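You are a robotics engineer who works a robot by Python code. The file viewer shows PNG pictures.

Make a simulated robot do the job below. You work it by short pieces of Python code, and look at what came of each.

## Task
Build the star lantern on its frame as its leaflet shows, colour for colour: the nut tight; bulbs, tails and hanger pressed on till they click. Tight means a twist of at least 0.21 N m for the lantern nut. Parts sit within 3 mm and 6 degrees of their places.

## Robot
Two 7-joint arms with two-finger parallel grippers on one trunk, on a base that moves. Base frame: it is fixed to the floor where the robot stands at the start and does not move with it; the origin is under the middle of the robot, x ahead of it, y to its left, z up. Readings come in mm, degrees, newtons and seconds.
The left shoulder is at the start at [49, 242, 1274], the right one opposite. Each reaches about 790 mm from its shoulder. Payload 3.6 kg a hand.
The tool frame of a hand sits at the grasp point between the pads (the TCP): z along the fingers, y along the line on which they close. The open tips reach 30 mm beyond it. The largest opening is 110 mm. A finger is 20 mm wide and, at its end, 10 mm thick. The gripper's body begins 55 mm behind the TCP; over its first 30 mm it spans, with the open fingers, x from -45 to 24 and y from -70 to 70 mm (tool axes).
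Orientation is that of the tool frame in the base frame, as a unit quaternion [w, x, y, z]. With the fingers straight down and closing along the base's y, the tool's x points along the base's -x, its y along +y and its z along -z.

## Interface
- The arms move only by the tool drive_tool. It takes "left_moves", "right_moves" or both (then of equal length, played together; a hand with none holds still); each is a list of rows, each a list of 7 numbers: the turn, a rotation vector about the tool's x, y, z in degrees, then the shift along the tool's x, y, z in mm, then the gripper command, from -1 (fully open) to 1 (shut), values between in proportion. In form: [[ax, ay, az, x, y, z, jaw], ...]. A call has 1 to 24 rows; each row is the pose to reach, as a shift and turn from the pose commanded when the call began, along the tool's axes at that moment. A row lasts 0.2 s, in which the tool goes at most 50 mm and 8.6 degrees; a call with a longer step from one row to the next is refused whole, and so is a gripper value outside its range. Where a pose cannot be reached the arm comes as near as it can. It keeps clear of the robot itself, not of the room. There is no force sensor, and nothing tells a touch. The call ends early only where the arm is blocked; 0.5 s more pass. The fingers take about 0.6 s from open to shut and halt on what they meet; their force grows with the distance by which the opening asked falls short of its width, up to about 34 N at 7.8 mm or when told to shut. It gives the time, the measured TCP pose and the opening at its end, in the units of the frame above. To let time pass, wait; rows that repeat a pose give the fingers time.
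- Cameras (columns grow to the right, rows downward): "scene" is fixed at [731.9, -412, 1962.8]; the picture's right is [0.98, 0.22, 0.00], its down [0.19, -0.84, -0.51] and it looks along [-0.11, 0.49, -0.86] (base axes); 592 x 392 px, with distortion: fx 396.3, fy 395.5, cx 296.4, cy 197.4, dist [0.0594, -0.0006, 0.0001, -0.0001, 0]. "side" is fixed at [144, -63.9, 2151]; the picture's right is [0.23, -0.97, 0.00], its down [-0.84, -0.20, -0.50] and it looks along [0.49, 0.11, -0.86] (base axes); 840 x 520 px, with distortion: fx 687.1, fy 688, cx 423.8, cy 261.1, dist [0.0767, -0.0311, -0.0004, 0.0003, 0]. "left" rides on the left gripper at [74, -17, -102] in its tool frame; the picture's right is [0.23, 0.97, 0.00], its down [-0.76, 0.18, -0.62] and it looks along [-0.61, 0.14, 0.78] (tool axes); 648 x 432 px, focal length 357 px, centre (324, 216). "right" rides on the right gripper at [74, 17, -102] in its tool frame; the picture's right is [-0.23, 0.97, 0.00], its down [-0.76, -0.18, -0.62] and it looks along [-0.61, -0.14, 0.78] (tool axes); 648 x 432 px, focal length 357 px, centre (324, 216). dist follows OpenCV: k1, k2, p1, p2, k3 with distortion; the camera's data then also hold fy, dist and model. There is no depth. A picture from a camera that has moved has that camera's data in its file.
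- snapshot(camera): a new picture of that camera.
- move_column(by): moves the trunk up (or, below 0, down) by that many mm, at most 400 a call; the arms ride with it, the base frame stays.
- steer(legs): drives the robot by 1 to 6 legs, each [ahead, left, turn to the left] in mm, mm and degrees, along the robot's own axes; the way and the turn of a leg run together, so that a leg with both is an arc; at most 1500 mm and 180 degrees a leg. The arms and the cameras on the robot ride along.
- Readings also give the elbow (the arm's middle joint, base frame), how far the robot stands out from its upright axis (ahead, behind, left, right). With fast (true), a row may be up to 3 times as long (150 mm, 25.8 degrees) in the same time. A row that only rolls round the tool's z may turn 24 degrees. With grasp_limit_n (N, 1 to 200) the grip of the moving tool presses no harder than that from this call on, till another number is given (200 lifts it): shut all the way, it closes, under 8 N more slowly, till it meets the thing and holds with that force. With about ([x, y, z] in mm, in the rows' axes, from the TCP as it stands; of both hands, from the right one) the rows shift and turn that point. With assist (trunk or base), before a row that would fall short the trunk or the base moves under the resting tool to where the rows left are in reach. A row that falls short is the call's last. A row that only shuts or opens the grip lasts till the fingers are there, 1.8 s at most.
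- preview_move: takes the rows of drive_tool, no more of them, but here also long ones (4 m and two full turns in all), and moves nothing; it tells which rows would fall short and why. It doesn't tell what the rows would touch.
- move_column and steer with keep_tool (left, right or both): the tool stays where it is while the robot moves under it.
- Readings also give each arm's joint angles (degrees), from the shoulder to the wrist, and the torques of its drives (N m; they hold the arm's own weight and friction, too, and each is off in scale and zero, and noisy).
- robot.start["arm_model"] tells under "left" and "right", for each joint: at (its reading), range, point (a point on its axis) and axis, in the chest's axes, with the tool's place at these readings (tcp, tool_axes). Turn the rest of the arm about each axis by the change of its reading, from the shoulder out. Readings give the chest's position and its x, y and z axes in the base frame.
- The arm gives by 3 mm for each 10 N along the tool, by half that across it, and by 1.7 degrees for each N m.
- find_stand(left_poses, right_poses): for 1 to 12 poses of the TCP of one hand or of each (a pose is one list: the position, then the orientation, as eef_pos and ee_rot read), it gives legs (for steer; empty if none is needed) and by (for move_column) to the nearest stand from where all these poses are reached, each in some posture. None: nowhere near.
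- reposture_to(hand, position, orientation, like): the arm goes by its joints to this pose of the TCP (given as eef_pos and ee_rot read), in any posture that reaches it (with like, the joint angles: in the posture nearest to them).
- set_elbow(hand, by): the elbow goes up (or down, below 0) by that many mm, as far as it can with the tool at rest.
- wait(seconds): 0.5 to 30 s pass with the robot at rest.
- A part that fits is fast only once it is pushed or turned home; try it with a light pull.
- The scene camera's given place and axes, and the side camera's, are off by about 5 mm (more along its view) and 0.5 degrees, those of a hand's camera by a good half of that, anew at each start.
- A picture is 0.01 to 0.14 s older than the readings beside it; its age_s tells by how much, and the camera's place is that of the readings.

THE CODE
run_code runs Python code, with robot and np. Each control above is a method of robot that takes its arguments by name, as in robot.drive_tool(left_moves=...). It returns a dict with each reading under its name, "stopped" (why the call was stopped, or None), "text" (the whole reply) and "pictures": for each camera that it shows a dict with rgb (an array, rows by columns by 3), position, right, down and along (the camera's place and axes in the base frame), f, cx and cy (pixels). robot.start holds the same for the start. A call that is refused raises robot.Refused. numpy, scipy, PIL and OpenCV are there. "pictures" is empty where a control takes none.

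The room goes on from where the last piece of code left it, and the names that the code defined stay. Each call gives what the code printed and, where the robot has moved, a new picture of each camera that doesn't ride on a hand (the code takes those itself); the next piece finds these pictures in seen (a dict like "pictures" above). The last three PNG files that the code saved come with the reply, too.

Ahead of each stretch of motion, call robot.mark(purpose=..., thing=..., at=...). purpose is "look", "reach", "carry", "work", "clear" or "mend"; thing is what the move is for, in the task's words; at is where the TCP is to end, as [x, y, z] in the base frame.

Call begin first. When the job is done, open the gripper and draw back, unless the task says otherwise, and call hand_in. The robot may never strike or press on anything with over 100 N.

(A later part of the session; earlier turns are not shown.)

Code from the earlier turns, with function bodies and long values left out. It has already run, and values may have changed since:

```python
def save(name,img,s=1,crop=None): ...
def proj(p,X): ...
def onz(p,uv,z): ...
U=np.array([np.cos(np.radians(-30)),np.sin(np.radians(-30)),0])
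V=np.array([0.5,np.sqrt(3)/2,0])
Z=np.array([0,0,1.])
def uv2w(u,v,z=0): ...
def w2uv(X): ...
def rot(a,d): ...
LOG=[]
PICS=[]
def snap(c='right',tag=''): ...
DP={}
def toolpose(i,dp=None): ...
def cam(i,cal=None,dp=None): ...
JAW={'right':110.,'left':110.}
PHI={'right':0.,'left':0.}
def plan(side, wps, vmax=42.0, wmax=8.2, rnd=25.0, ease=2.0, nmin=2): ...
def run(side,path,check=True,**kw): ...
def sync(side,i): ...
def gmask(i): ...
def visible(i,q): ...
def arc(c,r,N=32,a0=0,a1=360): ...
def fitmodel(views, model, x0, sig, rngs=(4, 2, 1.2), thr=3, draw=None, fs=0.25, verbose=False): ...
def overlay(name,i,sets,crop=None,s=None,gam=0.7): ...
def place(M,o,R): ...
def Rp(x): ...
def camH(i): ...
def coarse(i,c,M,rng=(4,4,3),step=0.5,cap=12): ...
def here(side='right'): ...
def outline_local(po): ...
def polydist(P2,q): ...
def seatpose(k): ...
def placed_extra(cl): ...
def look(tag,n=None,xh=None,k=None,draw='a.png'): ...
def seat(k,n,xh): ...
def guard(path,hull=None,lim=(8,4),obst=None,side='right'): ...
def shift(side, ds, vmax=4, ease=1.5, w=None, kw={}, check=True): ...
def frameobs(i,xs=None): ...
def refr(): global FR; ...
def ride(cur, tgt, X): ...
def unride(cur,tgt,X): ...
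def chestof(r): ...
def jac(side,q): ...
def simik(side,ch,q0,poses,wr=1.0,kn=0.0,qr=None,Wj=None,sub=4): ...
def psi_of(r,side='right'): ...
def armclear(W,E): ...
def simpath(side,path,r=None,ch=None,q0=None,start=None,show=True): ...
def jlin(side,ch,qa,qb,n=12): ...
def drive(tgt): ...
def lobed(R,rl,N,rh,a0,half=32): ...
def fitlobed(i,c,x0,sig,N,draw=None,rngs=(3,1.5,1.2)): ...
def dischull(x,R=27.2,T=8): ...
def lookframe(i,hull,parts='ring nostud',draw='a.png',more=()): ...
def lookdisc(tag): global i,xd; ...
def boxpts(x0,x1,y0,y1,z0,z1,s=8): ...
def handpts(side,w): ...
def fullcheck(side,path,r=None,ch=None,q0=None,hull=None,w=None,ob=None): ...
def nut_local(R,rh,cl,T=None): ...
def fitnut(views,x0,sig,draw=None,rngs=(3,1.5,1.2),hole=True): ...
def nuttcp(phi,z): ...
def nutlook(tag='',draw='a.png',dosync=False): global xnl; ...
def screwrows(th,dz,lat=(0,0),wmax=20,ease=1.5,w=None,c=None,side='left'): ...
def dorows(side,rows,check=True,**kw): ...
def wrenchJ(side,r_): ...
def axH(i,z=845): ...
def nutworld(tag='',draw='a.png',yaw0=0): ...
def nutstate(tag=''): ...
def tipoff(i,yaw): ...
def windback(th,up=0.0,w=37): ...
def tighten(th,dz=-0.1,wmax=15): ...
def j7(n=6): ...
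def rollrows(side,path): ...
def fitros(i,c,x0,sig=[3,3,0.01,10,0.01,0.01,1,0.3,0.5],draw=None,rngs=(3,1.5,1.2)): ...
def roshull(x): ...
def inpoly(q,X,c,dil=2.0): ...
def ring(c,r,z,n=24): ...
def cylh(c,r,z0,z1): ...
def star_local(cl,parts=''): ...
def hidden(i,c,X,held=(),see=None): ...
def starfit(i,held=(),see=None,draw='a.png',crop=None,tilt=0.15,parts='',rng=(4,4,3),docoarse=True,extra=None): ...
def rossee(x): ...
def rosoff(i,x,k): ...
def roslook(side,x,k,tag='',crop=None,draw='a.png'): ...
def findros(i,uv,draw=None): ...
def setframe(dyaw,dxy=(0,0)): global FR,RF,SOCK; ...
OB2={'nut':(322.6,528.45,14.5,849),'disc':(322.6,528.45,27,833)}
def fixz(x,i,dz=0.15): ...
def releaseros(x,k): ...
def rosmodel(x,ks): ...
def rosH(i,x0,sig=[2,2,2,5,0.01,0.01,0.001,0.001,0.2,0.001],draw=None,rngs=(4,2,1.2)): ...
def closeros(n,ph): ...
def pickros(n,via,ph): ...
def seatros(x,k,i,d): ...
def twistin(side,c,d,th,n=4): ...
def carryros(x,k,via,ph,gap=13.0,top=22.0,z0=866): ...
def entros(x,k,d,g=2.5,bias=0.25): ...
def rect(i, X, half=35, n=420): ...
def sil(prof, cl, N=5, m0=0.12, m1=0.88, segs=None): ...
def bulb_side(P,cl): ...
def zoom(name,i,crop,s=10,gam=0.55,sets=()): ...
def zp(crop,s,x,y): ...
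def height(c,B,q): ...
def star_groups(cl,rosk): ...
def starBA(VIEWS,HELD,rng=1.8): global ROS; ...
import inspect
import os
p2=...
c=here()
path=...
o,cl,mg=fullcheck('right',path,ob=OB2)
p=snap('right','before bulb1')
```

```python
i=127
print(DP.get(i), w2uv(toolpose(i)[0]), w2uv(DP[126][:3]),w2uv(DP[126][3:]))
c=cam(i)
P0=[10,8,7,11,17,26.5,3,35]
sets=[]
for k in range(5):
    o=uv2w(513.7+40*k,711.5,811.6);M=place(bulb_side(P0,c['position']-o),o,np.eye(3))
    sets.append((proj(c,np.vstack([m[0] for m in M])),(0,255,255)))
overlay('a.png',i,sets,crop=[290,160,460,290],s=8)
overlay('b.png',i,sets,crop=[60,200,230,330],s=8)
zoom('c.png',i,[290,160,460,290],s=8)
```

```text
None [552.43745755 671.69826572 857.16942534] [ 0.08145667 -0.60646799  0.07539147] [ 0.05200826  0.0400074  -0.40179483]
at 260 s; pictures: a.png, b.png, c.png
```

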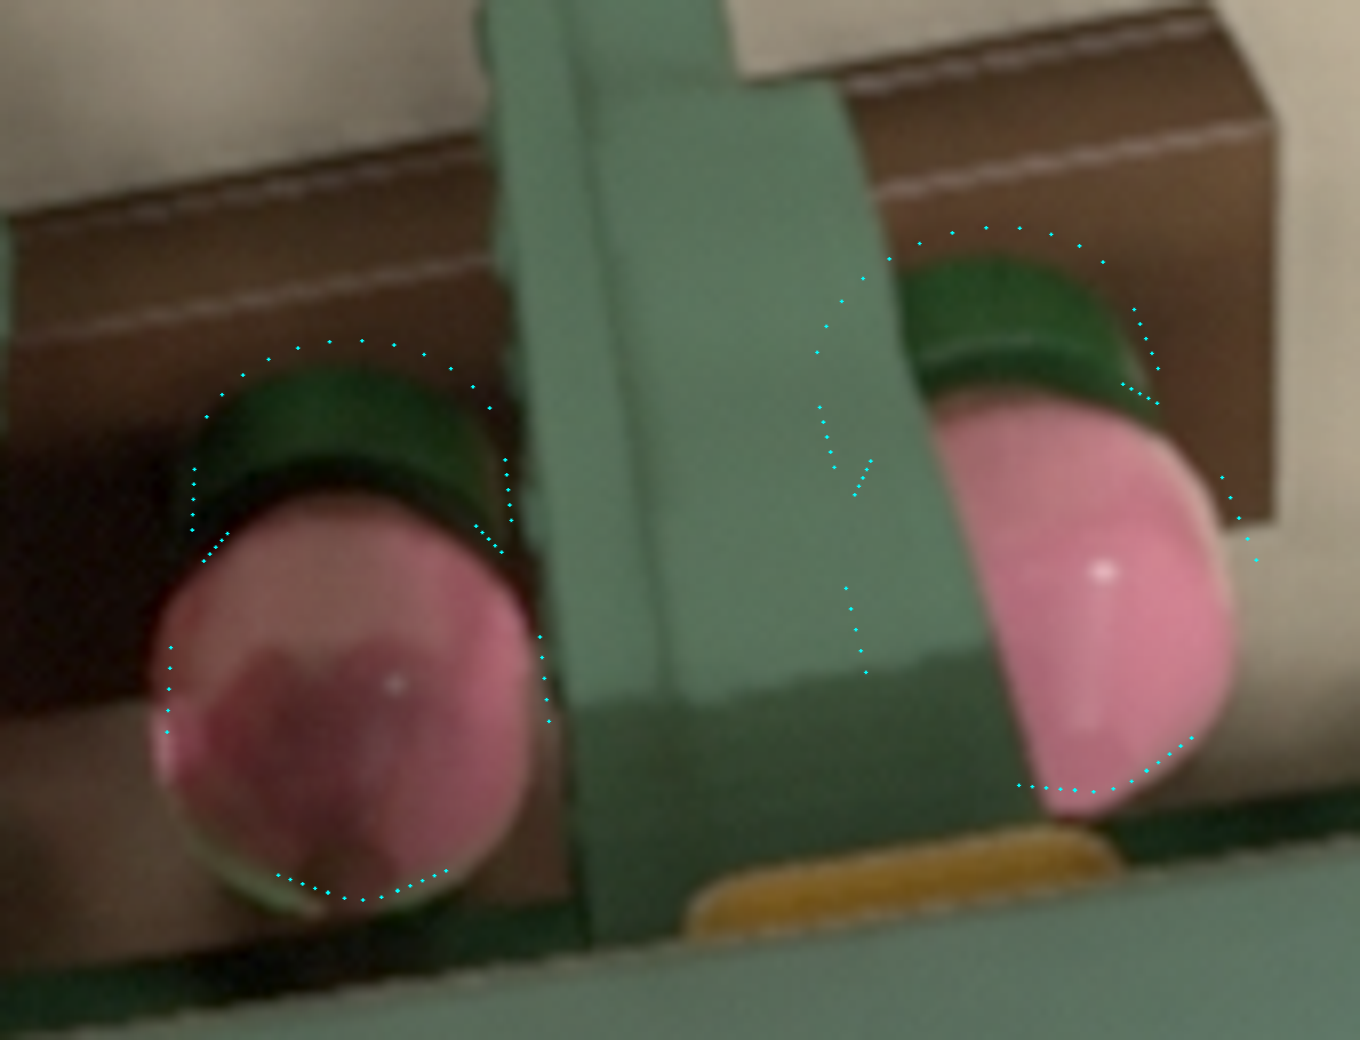

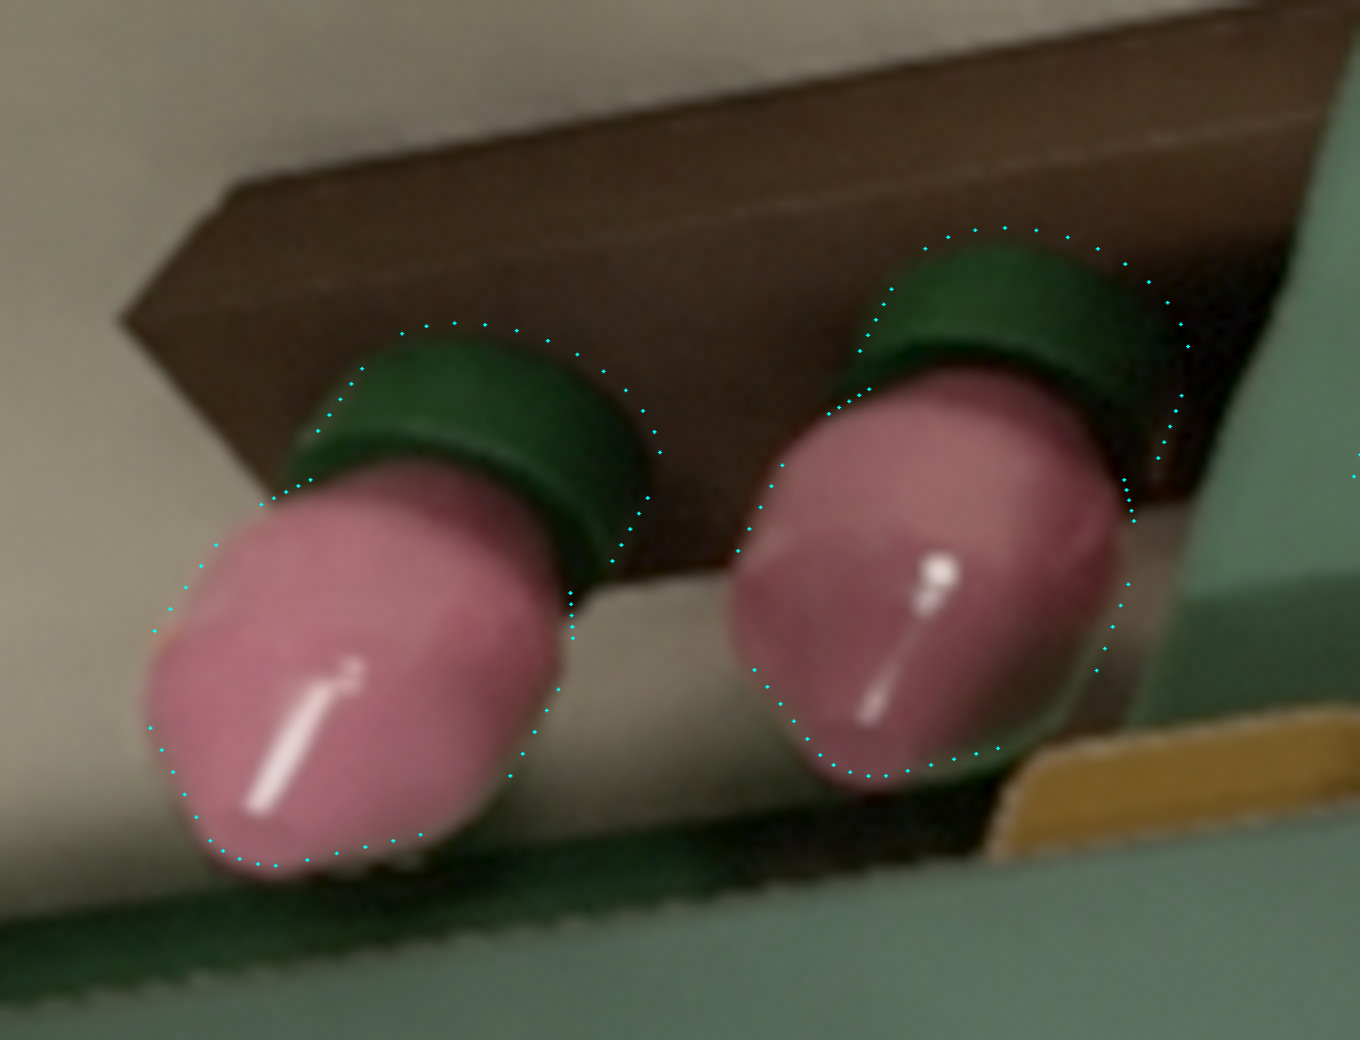

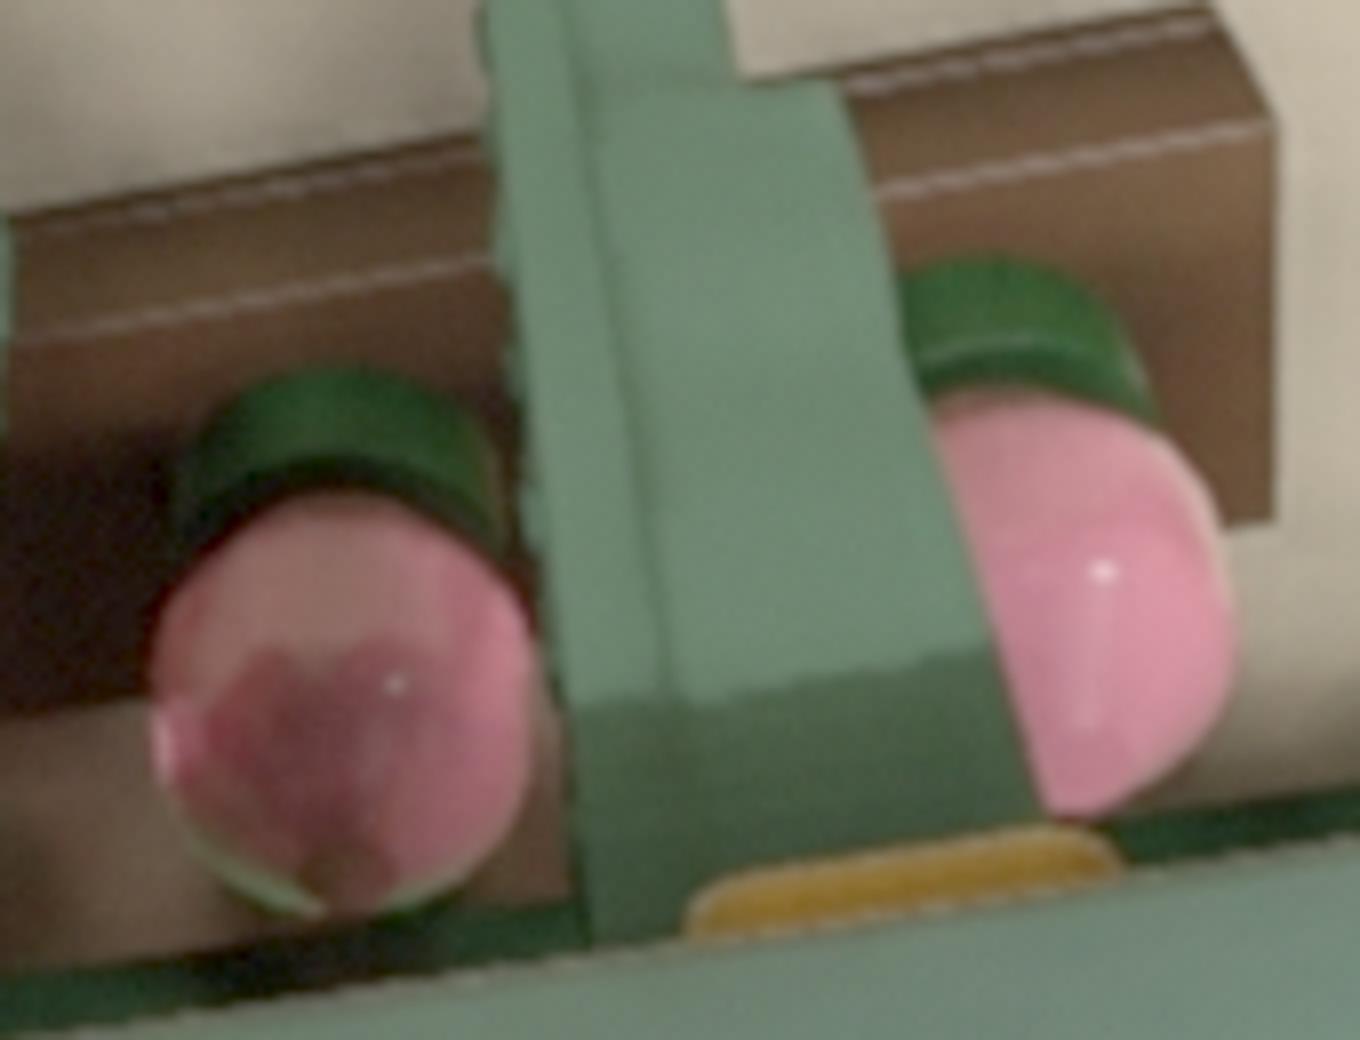

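```python
def bulb_local(P,cl,parts='gcrb'):
    # origin: collar bottom centre; cl: camera in these axes
    rc,hc,r1,rb,za,zb,rt,zt=P[:8];a0=np.degrees(np.arctan2(cl[1],cl[0]));D=np.linalg.norm(cl[:2])
    prof=[(r1,hc),(rb,za),(rb,zb),(rt,zt)]
    da=[np.degrees(np.arccos(np.clip((r0+(r1_-r0)/(z1-z0)*(cl[2]-z0))/D,-0.999,0.999))) for (r0,z0),(r1_,z1) in zip(prof[:-1],prof[1:])]
    M=[]
    if 'g' in parts:
        M+=sil(prof,cl,segs=(1,))
        for s in(-1,1):
            M.append((*arc([0,0,za],rb,7,a0+s*max(da[0],15),a0+s*da[1]),'edge',None))
            M.append((*arc([0,0,zb],rb,7,a0+s*da[1],a0+s*min(da[2],150)),'edge',None))
    if 't' in parts:
        M+=sil(prof,cl,segs=(2,))+[(*arc([0,0,zt],rt,5,a0+145,a0+215),'edge',None)]
    if 'c' in parts: M+=sil([(rc,0),(rc,hc)],cl)+[(*arc([0,0,0],rc,14,a0-80,a0+80),'edge',None)]
    if 'r' in parts: M+=[(*arc([0,0,hc],r1,5,a0-25,a0+25),'edge',None)]
    if 'b' in parts: M+=[(*arc([0,0,hc],rc,8,a0-50,a0+50),'edge',None)]
    return M
def rackmodel(x,i):
    c=cam(i);M=[];e=rot(Z,x[3])@U;f=rot(Z,x[3])@V;o0=uv2w(*x[:3])
    for k,pt in((0,'gctr'),(1,'gcr'),(3,'gctr'),(4,'gctr')):
        o=o0+x[4]*(k-1)*e;M+=place(bulb_local(x[5:13],c['position']-o,pt),o,np.eye(3))
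    return M
x0=np.r_[554.3,713,811.6,0,40,P0]
x,sd=fitmodel([(127,cam(127))],rackmodel,x0,[3,3,3,1,0.001,.5,1,1,.5,2,2,1,2],rngs=(3,2,1.5,1.2),thr=1.5,draw='a.png',verbose=True)
print(x.round(2),sd.round(2))
q=proj(cam(127),np.vstack([m[0] for m in rackmodel(x,127)]));q=q[visible(127,q)]
overlay('a.png',i,[(q,(0,255,255))],crop=[290,160,460,290],s=8)
overlay('b.png',i,[(q,(0,255,255))],crop=[60,200,230,330],s=8)
```

```text
n 202 mad 0.449 inl 0.74
[ 5.5476e+02  7.1308e+02  8.1235e+02 -3.1000e-01  4.0000e+01  1.0590e+01
  8.3500e+00  6.8100e+00  1.1000e+01  1.5890e+01  2.5270e+01  3.5900e+00
  3.3440e+01] [0.06 0.13 0.18 0.06 0.   0.08 0.56 0.53 0.07 0.31 0.24 0.47 0.4 ]
at 260 s; pictures: a.png, b.png
```

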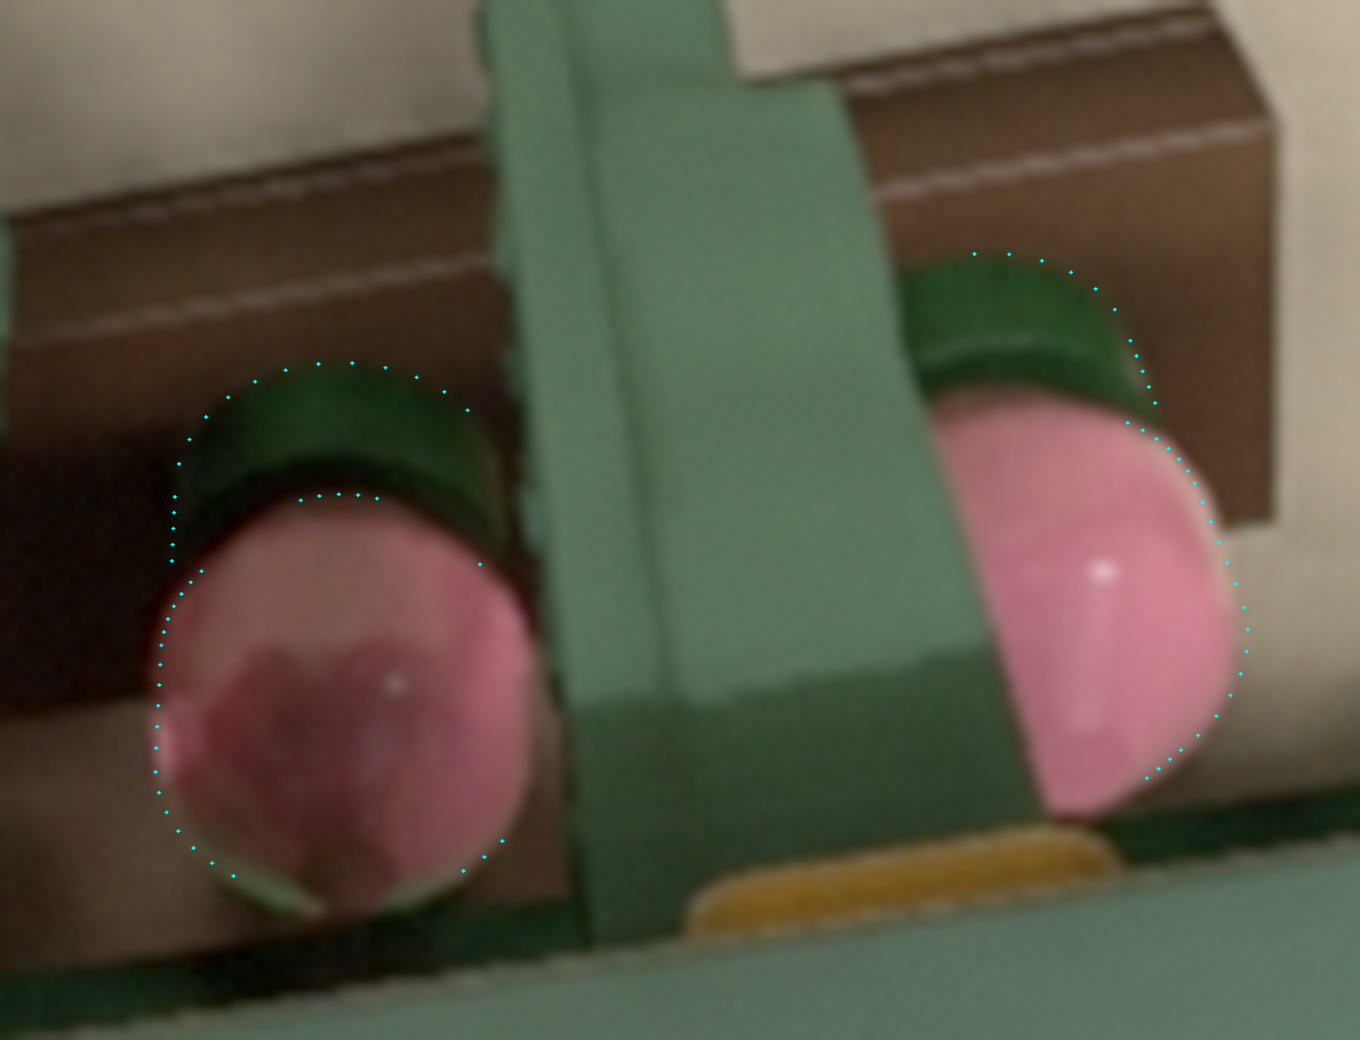

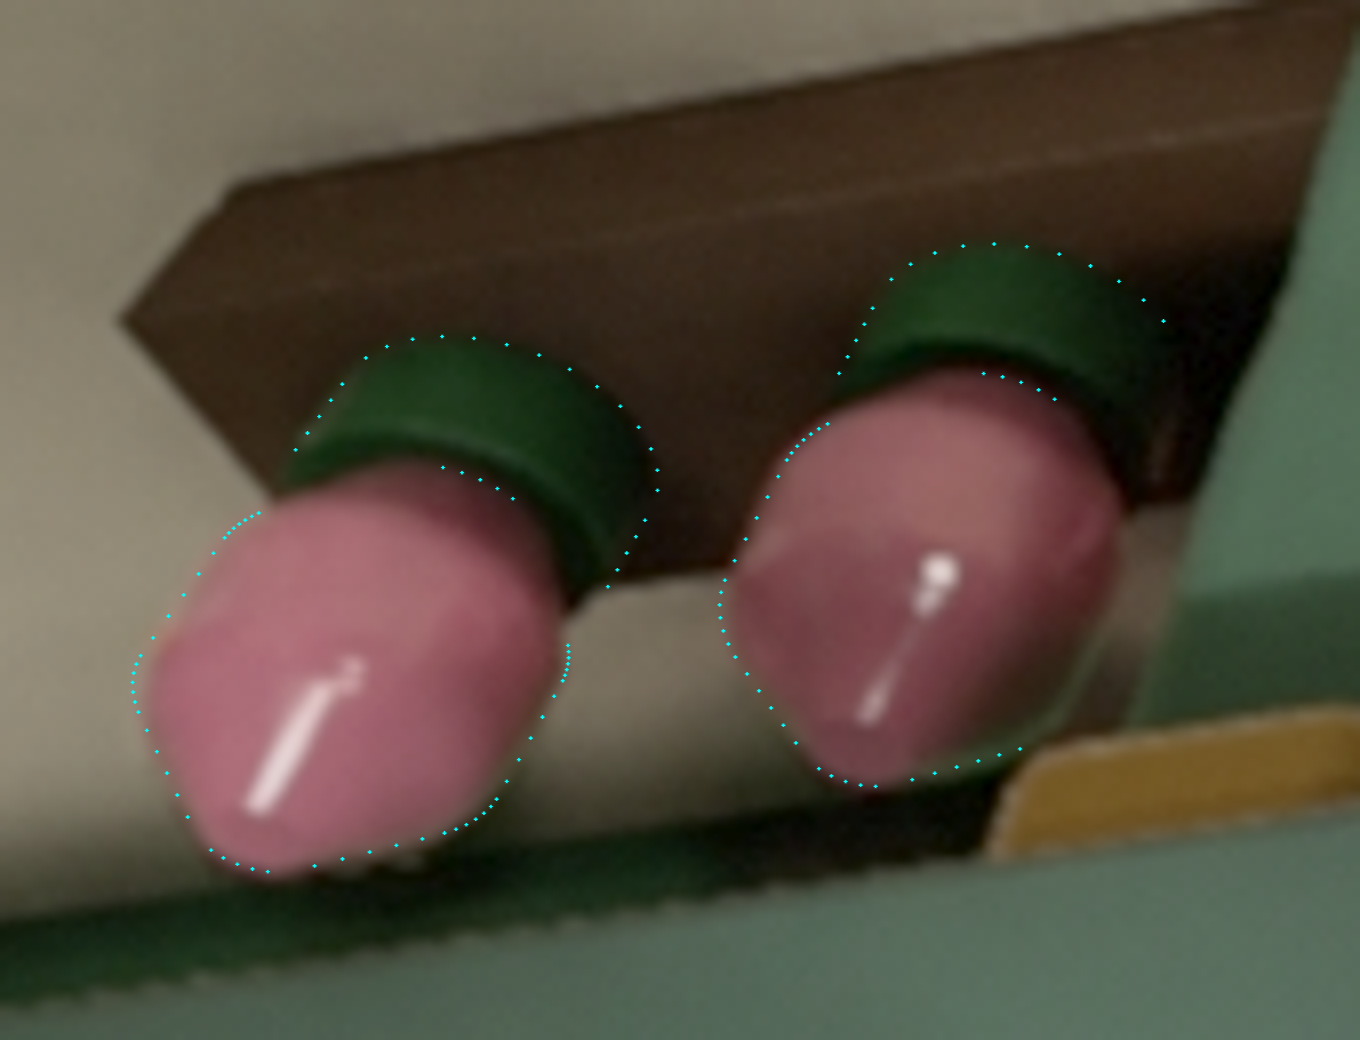

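```python
def bulb_local(P,cl,parts='gcrb'):
    rc,hc,r1,rb,za,zb,rt,zt,rb2=P[:9];a0=np.degrees(np.arctan2(cl[1],cl[0]));D=np.linalg.norm(cl[:2])
    prof=[(r1,hc),(rb,za),(rb2,zb),(rt,zt)]
    da=[np.degrees(np.arccos(np.clip((r0+(r1_-r0)/(z1-z0)*(cl[2]-z0))/D,-0.999,0.999))) for (r0,z0),(r1_,z1) in zip(prof[:-1],prof[1:])]
    M=[]
    if 'g' in parts:
        M+=sil(prof,cl,segs=(1,))
        for s in(-1,1):
            M.append((*arc([0,0,za],rb,7,a0+s*max(da[0],15),a0+s*da[1]),'edge',None))
            M.append((*arc([0,0,zb],rb2,7,a0+s*da[1],a0+s*min(da[2],150)),'edge',None))
    if 't' in parts:
        M+=sil(prof,cl,segs=(2,))+[(*arc([0,0,zt],rt,5,a0+145,a0+215),'edge',None)]
    if 'c' in parts: M+=sil([(rc,0),(rc,hc)],cl)+[(*arc([0,0,0],rc,14,a0-80,a0+80),'edge',None)]
    if 'r' in parts: M+=[(*arc([0,0,hc],r1,5,a0-25,a0+25),'edge',None)]
    if 'b' in parts: M+=[(*arc([0,0,hc],rc,8,a0-50,a0+50),'edge',None)]
    return M
def rackmodel(x,i,ks=((0,'gctr'),(1,'gcr'),(3,'gctr'),(4,'gctr'))):
    c=cam(i);M=[];e=rot(Z,x[3])@U;f=rot(Z,x[3])@V;o0=uv2w(*x[:3])
    for k,pt in ks:
        o=o0+x[4]*(k-1)*e;M+=place(bulb_local(x[5:14],c['position']-o,pt),o,np.eye(3))
    return M
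x0=np.r_[554.7,713,812,-0.3,40,10.5,8,7,11,16,25.5,3.3,34,10.5]
x,sd=fitmodel([(127,cam(127))],rackmodel,x0,[3,3,3,1,0.001,.5,1,1,.5,2,2,1,2,1],rngs=(2,1.5,1.2),thr=1.5,draw='a.png',verbose=True)
np.set_printoptions(suppress=True,linewidth=160)
print(x.round(2),sd.round(2))
q=proj(cam(127),np.vstack([m[0] for m in rackmodel(x,127)]));q=q[visible(127,q)]
overlay('b.png',i,[(q,(0,255,255))],crop=[60,200,230,330],s=8)
ims=[rect(127,uv2w(554.7+40*k,713,830),half=25,n=450) for k in(-1,0,2,3)]
save('a.png',np.hstack(ims))
c=cam(127)
for nm,px,z in [('L front bottom',(290+1208/8-.44,160+8/8-.44),796.6),('L front top',(290+1277/8-.44,160+120/8-.44),811.6),('L back top',(290+1277/8-.44,160+520/8-.44),811.6),('R front bottom',(60+232/8-.44,200+187/8-.44),796.6),('R front top',(60+118/8-.44,200+318/8-.44),811.6)]:
    print(nm,w2uv(onz(c,[px],z))[0].round(1))
```

```text
n 214 mad 0.368 inl 0.83
[554.79 713.28 812.17  -0.28  40.    10.63   8.57   7.02  11.43  16.86  26.54   3.43  33.61  10.15] [0.04 0.1  0.14 0.04 0.   0.06 0.45 0.42 0.07 0.27 0.22 0.37 0.32 0.12]
L front bottom [495.4 698.5 796.6]
L front top [495.2 697.6 811.6]
L back top [495.2 728.8 811.6]
R front bottom [694.5 697.1 796.6]
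R front top [694.  696.4 811.6]
at 260 s; pictures: b.png, a.png
```

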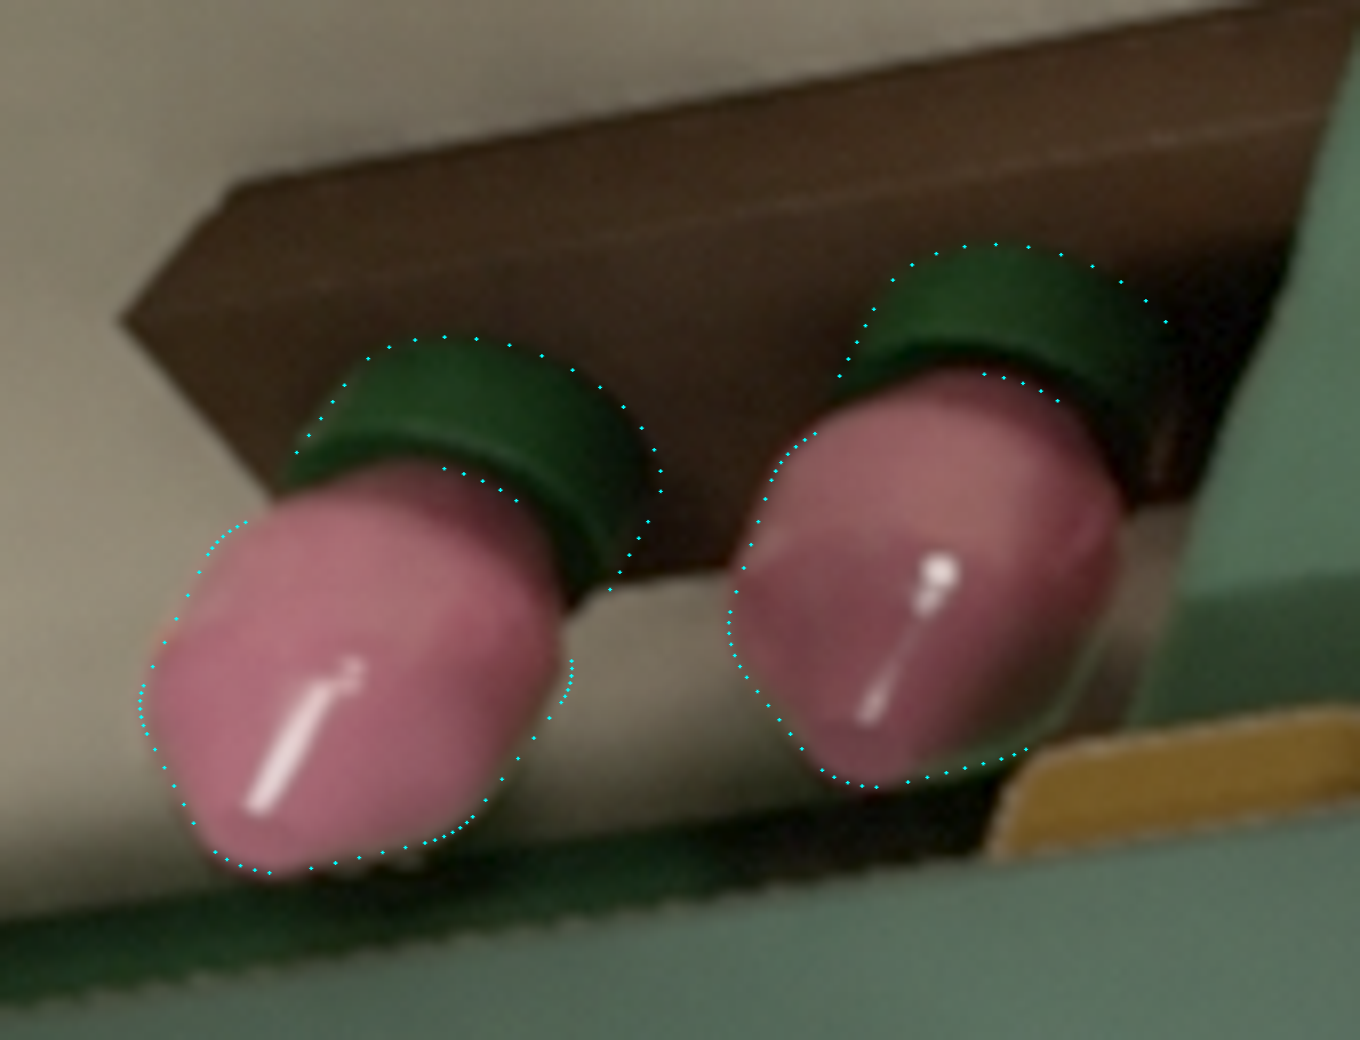

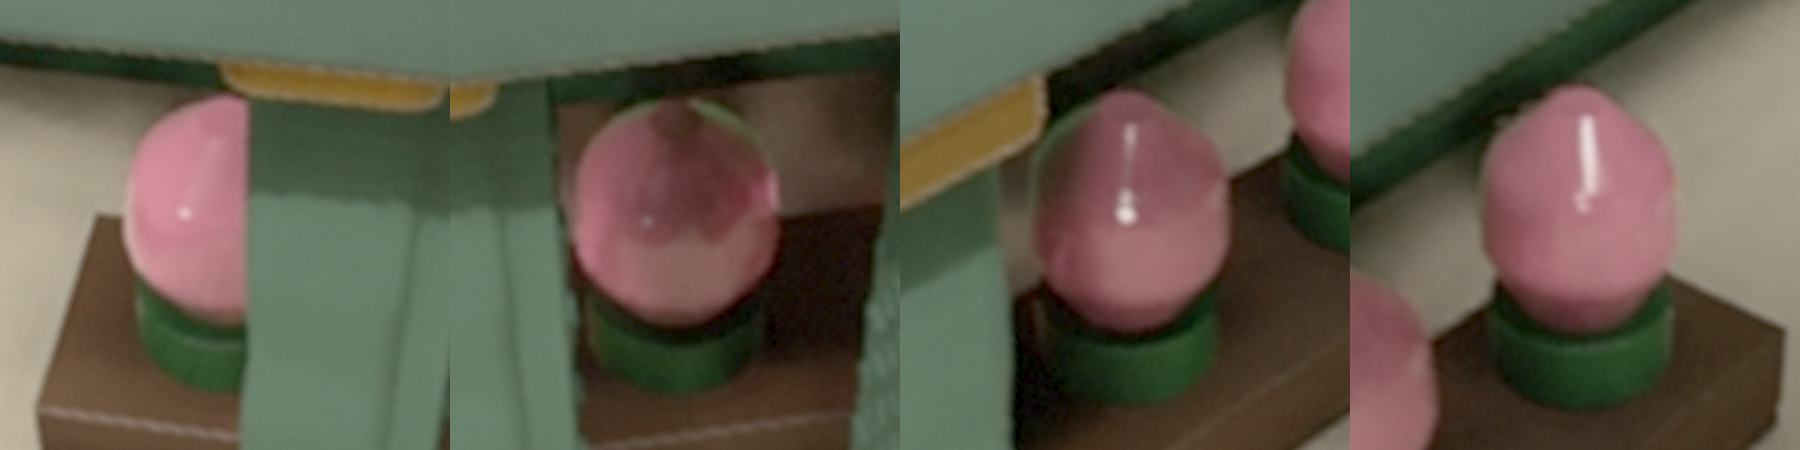

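```python
RK=x.copy()
cH=camH(127)
sets=[]
for s in(-1,1):
    for vv,col in((-10,(0,255,255)),):
        for t_,z0,z1 in((0,-30,20),(10.5,-30,-12),(15,-12,20),(16,-12,20)):
            X=np.array([uv2w(0.5+s*(13.7+t_),vv,z) for z in np.arange(z0,z1+.1,3)]);sets.append((proj(cH,X),col if t_!=16 else (255,255,0)))
overlay('a.png',127,sets,crop=[330,120,440,290],s=6)
overlay('b.png',127,sets,crop=[190,140,300,310],s=6)
```

```text
at 260 s; pictures: a.png, b.png
```

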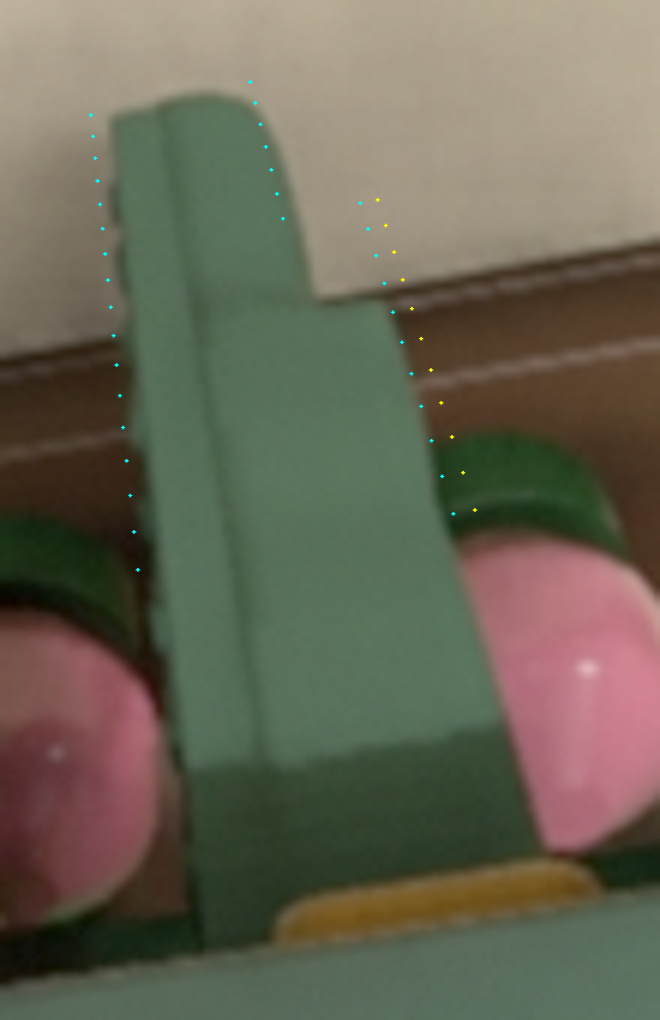

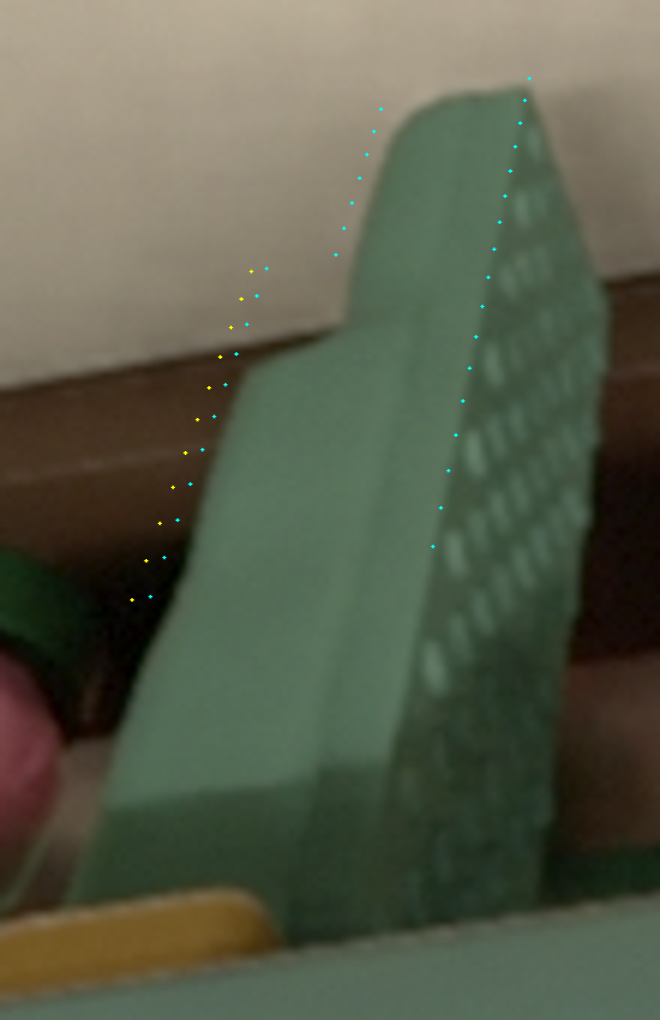

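```python
BP=RK[5:14].copy()
sync('right',127)
t=RK[:3]+[-0.2,0,34.3]
path=plan('right',[(t[0],t[1]-20,t[2]+6,0,28),(t[0],t[1],t[2],0,28)],rnd=10,vmax=12,ease=1.5)
for a in path: print(w2uv(a[0]).round(1))
robot.mark(purpose='reach',thing='bulb',at=uv2w(*t).tolist())
r=run('right',path)
p=snap('right','at bulb1');i=len(PICS)-1
def bulbH(i,x0,sig,parts='gcr',rngs=(4,2,1.2),draw='a.png',P=None,crop=[280,110,390,240]):
    c=camH(i);x0=np.array(x0,float)
    def mod(x,i):
        R=Rp(x);return place(bulb_local(BP if P is None else P,R.T@(c['position']-x[:3]),parts),x[:3],R)
    x,sd=fitmodel([(i,c)],mod,x0,sig,rngs=rngs,verbose=True,thr=1.5)
    q=proj(c,np.vstack([m[0] for m in mod(x,i)]));ok=visible(i,q)
    if draw: overlay(draw,i,[(q[ok],(0,255,255)),(q[~ok],(255,0,255))],crop=crop,s=8)
    print('bulb in hand',w2uv(x[:3]).round(2),x[3:].round(2),'sd',sd.round(2));return x
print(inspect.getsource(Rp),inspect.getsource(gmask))
x=bulbH(i,np.r_[uv2w(0.2,0,-34.3),0,0,0],[2,2,0.5,0.001,0.01,0.01])
save('c.png',p['rgb'],s=2)
```

```text
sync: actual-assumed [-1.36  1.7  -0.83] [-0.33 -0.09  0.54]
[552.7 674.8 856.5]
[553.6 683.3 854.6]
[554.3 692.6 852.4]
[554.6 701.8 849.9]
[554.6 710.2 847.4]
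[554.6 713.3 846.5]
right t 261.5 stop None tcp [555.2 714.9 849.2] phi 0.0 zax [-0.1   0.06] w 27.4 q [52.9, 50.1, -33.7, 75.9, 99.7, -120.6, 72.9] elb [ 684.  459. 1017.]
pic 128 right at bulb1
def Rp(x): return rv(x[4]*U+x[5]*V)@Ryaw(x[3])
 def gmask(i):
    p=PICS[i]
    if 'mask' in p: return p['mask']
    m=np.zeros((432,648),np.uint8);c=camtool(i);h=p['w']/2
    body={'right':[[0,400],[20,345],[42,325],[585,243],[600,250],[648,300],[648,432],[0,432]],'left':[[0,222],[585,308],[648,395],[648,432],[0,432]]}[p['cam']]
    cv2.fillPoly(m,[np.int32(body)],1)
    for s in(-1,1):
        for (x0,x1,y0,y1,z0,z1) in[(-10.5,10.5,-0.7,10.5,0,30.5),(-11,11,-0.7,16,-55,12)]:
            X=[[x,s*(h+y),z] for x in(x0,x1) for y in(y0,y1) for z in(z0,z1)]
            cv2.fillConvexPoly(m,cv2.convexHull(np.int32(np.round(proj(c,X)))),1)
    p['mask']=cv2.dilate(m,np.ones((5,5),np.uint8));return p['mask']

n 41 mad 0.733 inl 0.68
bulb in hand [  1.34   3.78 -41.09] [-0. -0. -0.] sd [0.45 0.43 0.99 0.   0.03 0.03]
at 262 s; pictures: scene, side, a.png, c.png
```

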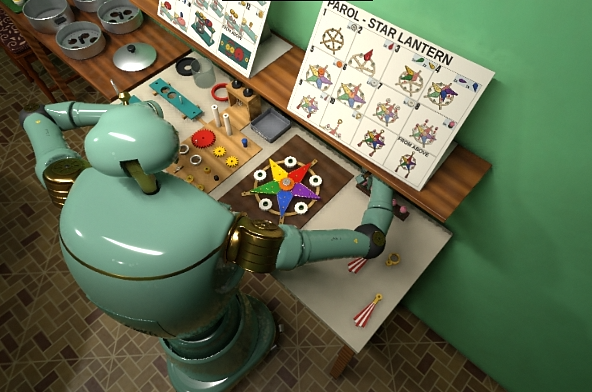

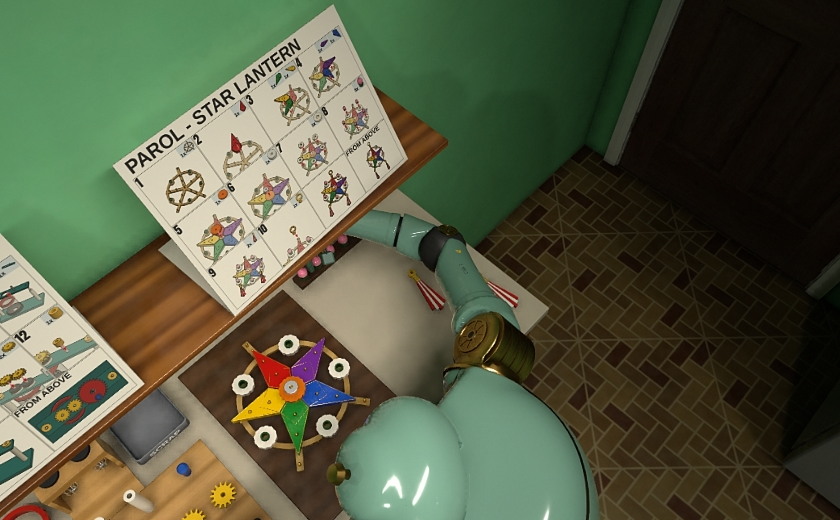

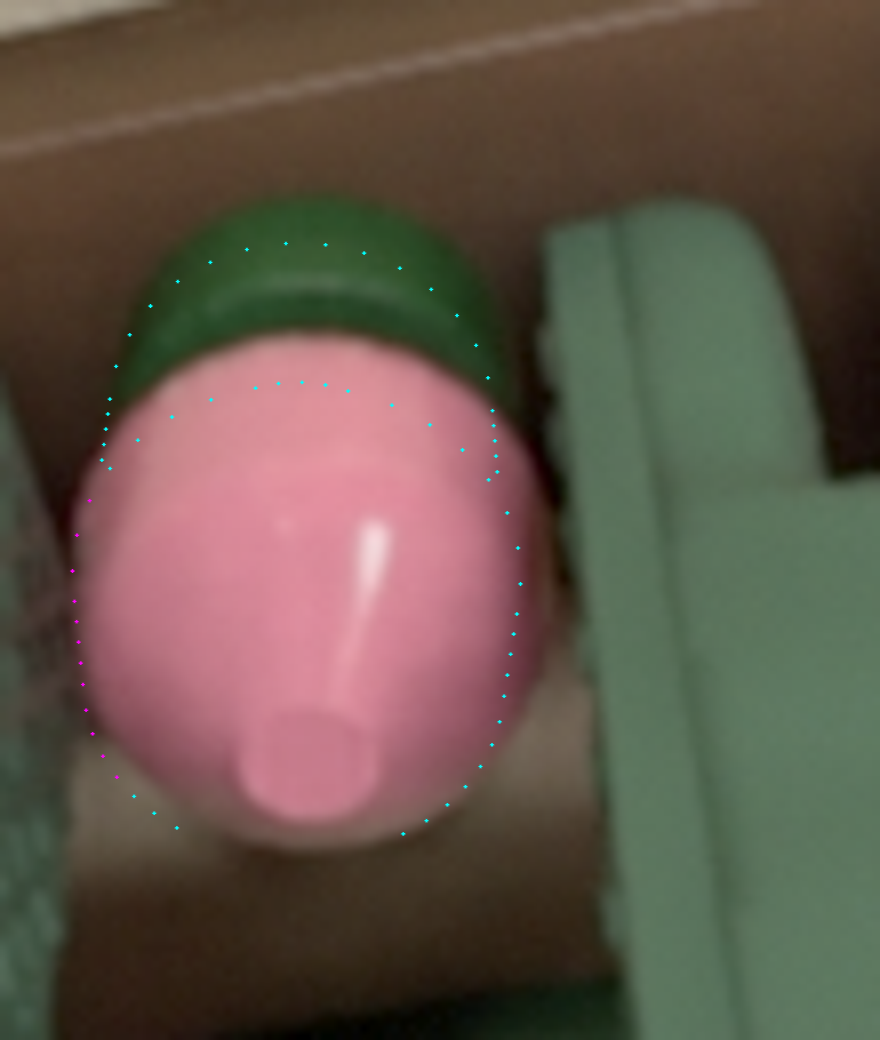

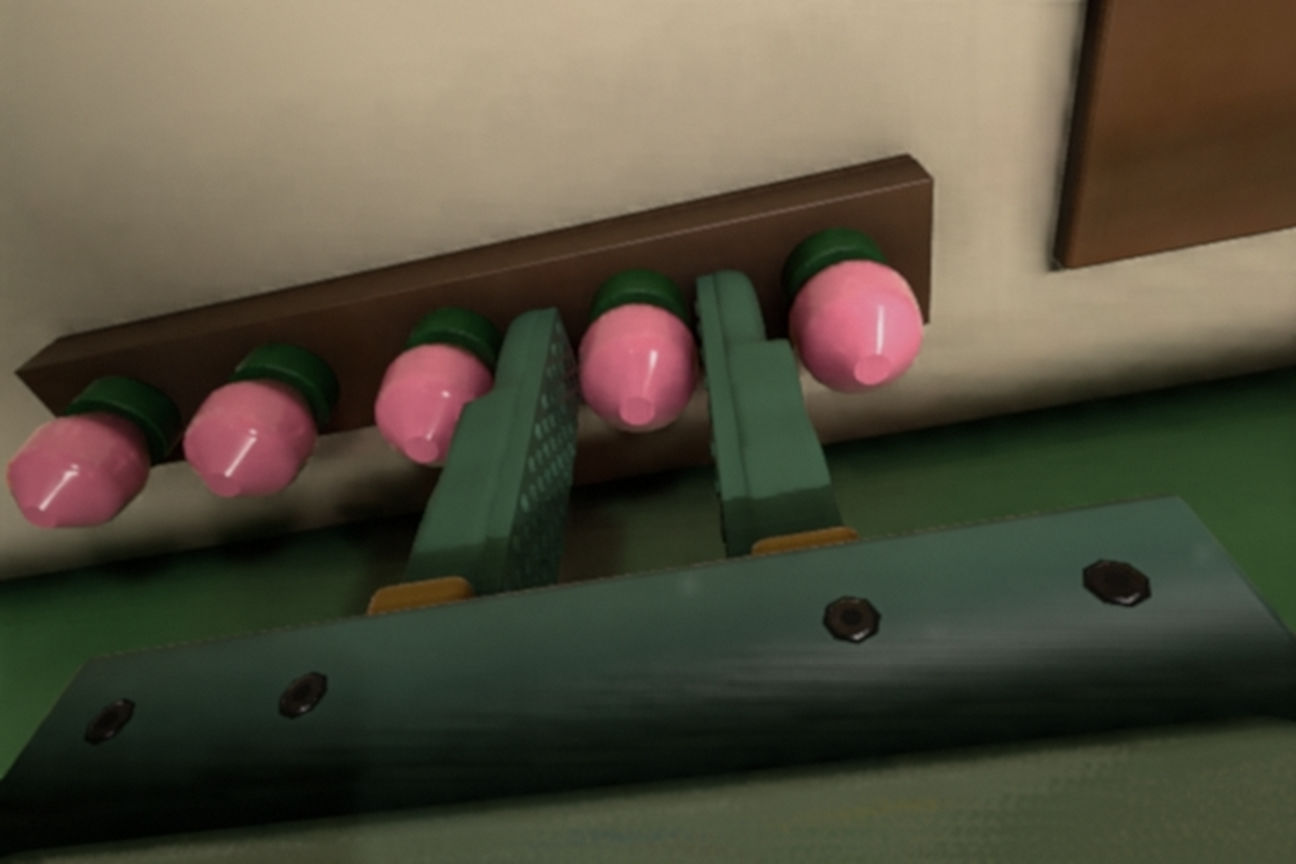

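```python
print(type(LOG),len(LOG))
for r_ in LOG[-4:]:
    r_=r_ if isinstance(r_,dict) else r_[-1]
    print(r_['t'],w2uv(r_['right_eef_pos']).round(1),r_['chest position'],r_['right_joint torques'])
print(w2uv(toolpose(128)[0]))
def bulb_local(P,cl,parts='gcrb'):
    rc,hc,r1,rb,za,zb,rt,zt,rb2=P[:9];a0=np.degrees(np.arctan2(cl[1],cl[0]));D=np.linalg.norm(cl[:2])
    prof=[(r1,hc),(rb,za),(rb2,zb),(rt,zt)]
    da=[np.degrees(np.arccos(np.clip((r0+(r1_-r0)/(z1-z0)*(cl[2]-z0))/D,-0.999,0.999))) for (r0,z0),(r1_,z1) in zip(prof[:-1],prof[1:])]
    M=[]
    if 'g' in parts:
        M+=sil(prof,cl,segs=(1,))
        for s in(-1,1):
            M.append((*arc([0,0,za],rb,10,a0+s*(da[0] if da[0]>10 else 0),a0+s*da[1]),'edge',None))
            if 'G' in parts: M.append((*arc([0,0,zb],rb2,7,a0+s*da[1],a0+s*min(da[2],150)),'edge',None))
    if 't' in parts: M+=[(*arc([0,0,zt],rt,12),'edge',None)]
    if 'c' in parts: M+=[(*arc([0,0,0],rc,16,a0-80,a0+80),'edge',None)]
    if 'C' in parts: M+=sil([(rc,0),(rc,hc)],cl)
    if 'b' in parts: M+=[(*arc([0,0,hc],rc,8,a0-40,a0+40),'edge',None)]
    return M
ks=[(0,'gGct'),(1,'gGct'),(2,'gGct'),(3,'gGct'),(4,'gGct')]
x0=RK.copy()
c=cam(128)
d,sc=coarse(128,c,rackmodel(x0,128,ks),rng=(3,4,4));print(w2uv(d));x0[:3]+=w2uv(d)
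x,sd=fitmodel([(128,c)],lambda x,i:rackmodel(x,i,ks),x0,[3,3,3,1,0.001,.5,0.001,0.001,.5,1,1,1,1,1],rngs=(2.5,1.5,1.2),thr=1.5,verbose=True)
print(x.round(2),sd.round(2));RK2=x.copy()
q=proj(c,np.vstack([m[0] for m in rackmodel(x,128,ks)]));q=q[visible(128,q)]
overlay('a.png',128,[(q,(0,255,255))],crop=[280,100,470,230],s=7)
overlay('b.png',128,[(q,(0,255,255))],crop=[0,140,260,280],s=5)
```

```text
<class 'list'> 146
256.5 [417.5 497.5 846.1] [331.4, -64.5, 1159.3] [9.91, 4.22, 6.02, 3.21, 0.23, 0.18, -0.16]
257.4 [417.1 497.4 845.8] [331.2, -64.7, 1159.3] [10.55, 4.59, 6.54, 2.31, -0.13, -0.11, -0.17]
260.0 [552.1 671.7 857.6] [331.4, -64.6, 1159.3] [11.93, 8.73, 8.01, 2.48, -0.18, 0.04, -0.21]
261.5 [555.2 714.9 849.2] [331.3, -64.5, 1159.3] [13.52, 7.53, 7.33, 3.09, -0.24, 0.05, -0.18]
[555.86029264 715.27226107 847.60768783]
[0. 0. 1.]
n 274 mad 0.311 inl 0.87
[554.85 713.29 812.64  -0.4   40.    10.26   8.57   7.02  11.27  17.34  26.34   3.01  34.37  10.51] [0.02 0.03 0.12 0.02 0.   0.06 0.   0.   0.03 0.15 0.16 0.03 0.13 0.05]
at 262 s; pictures: a.png, b.png
```

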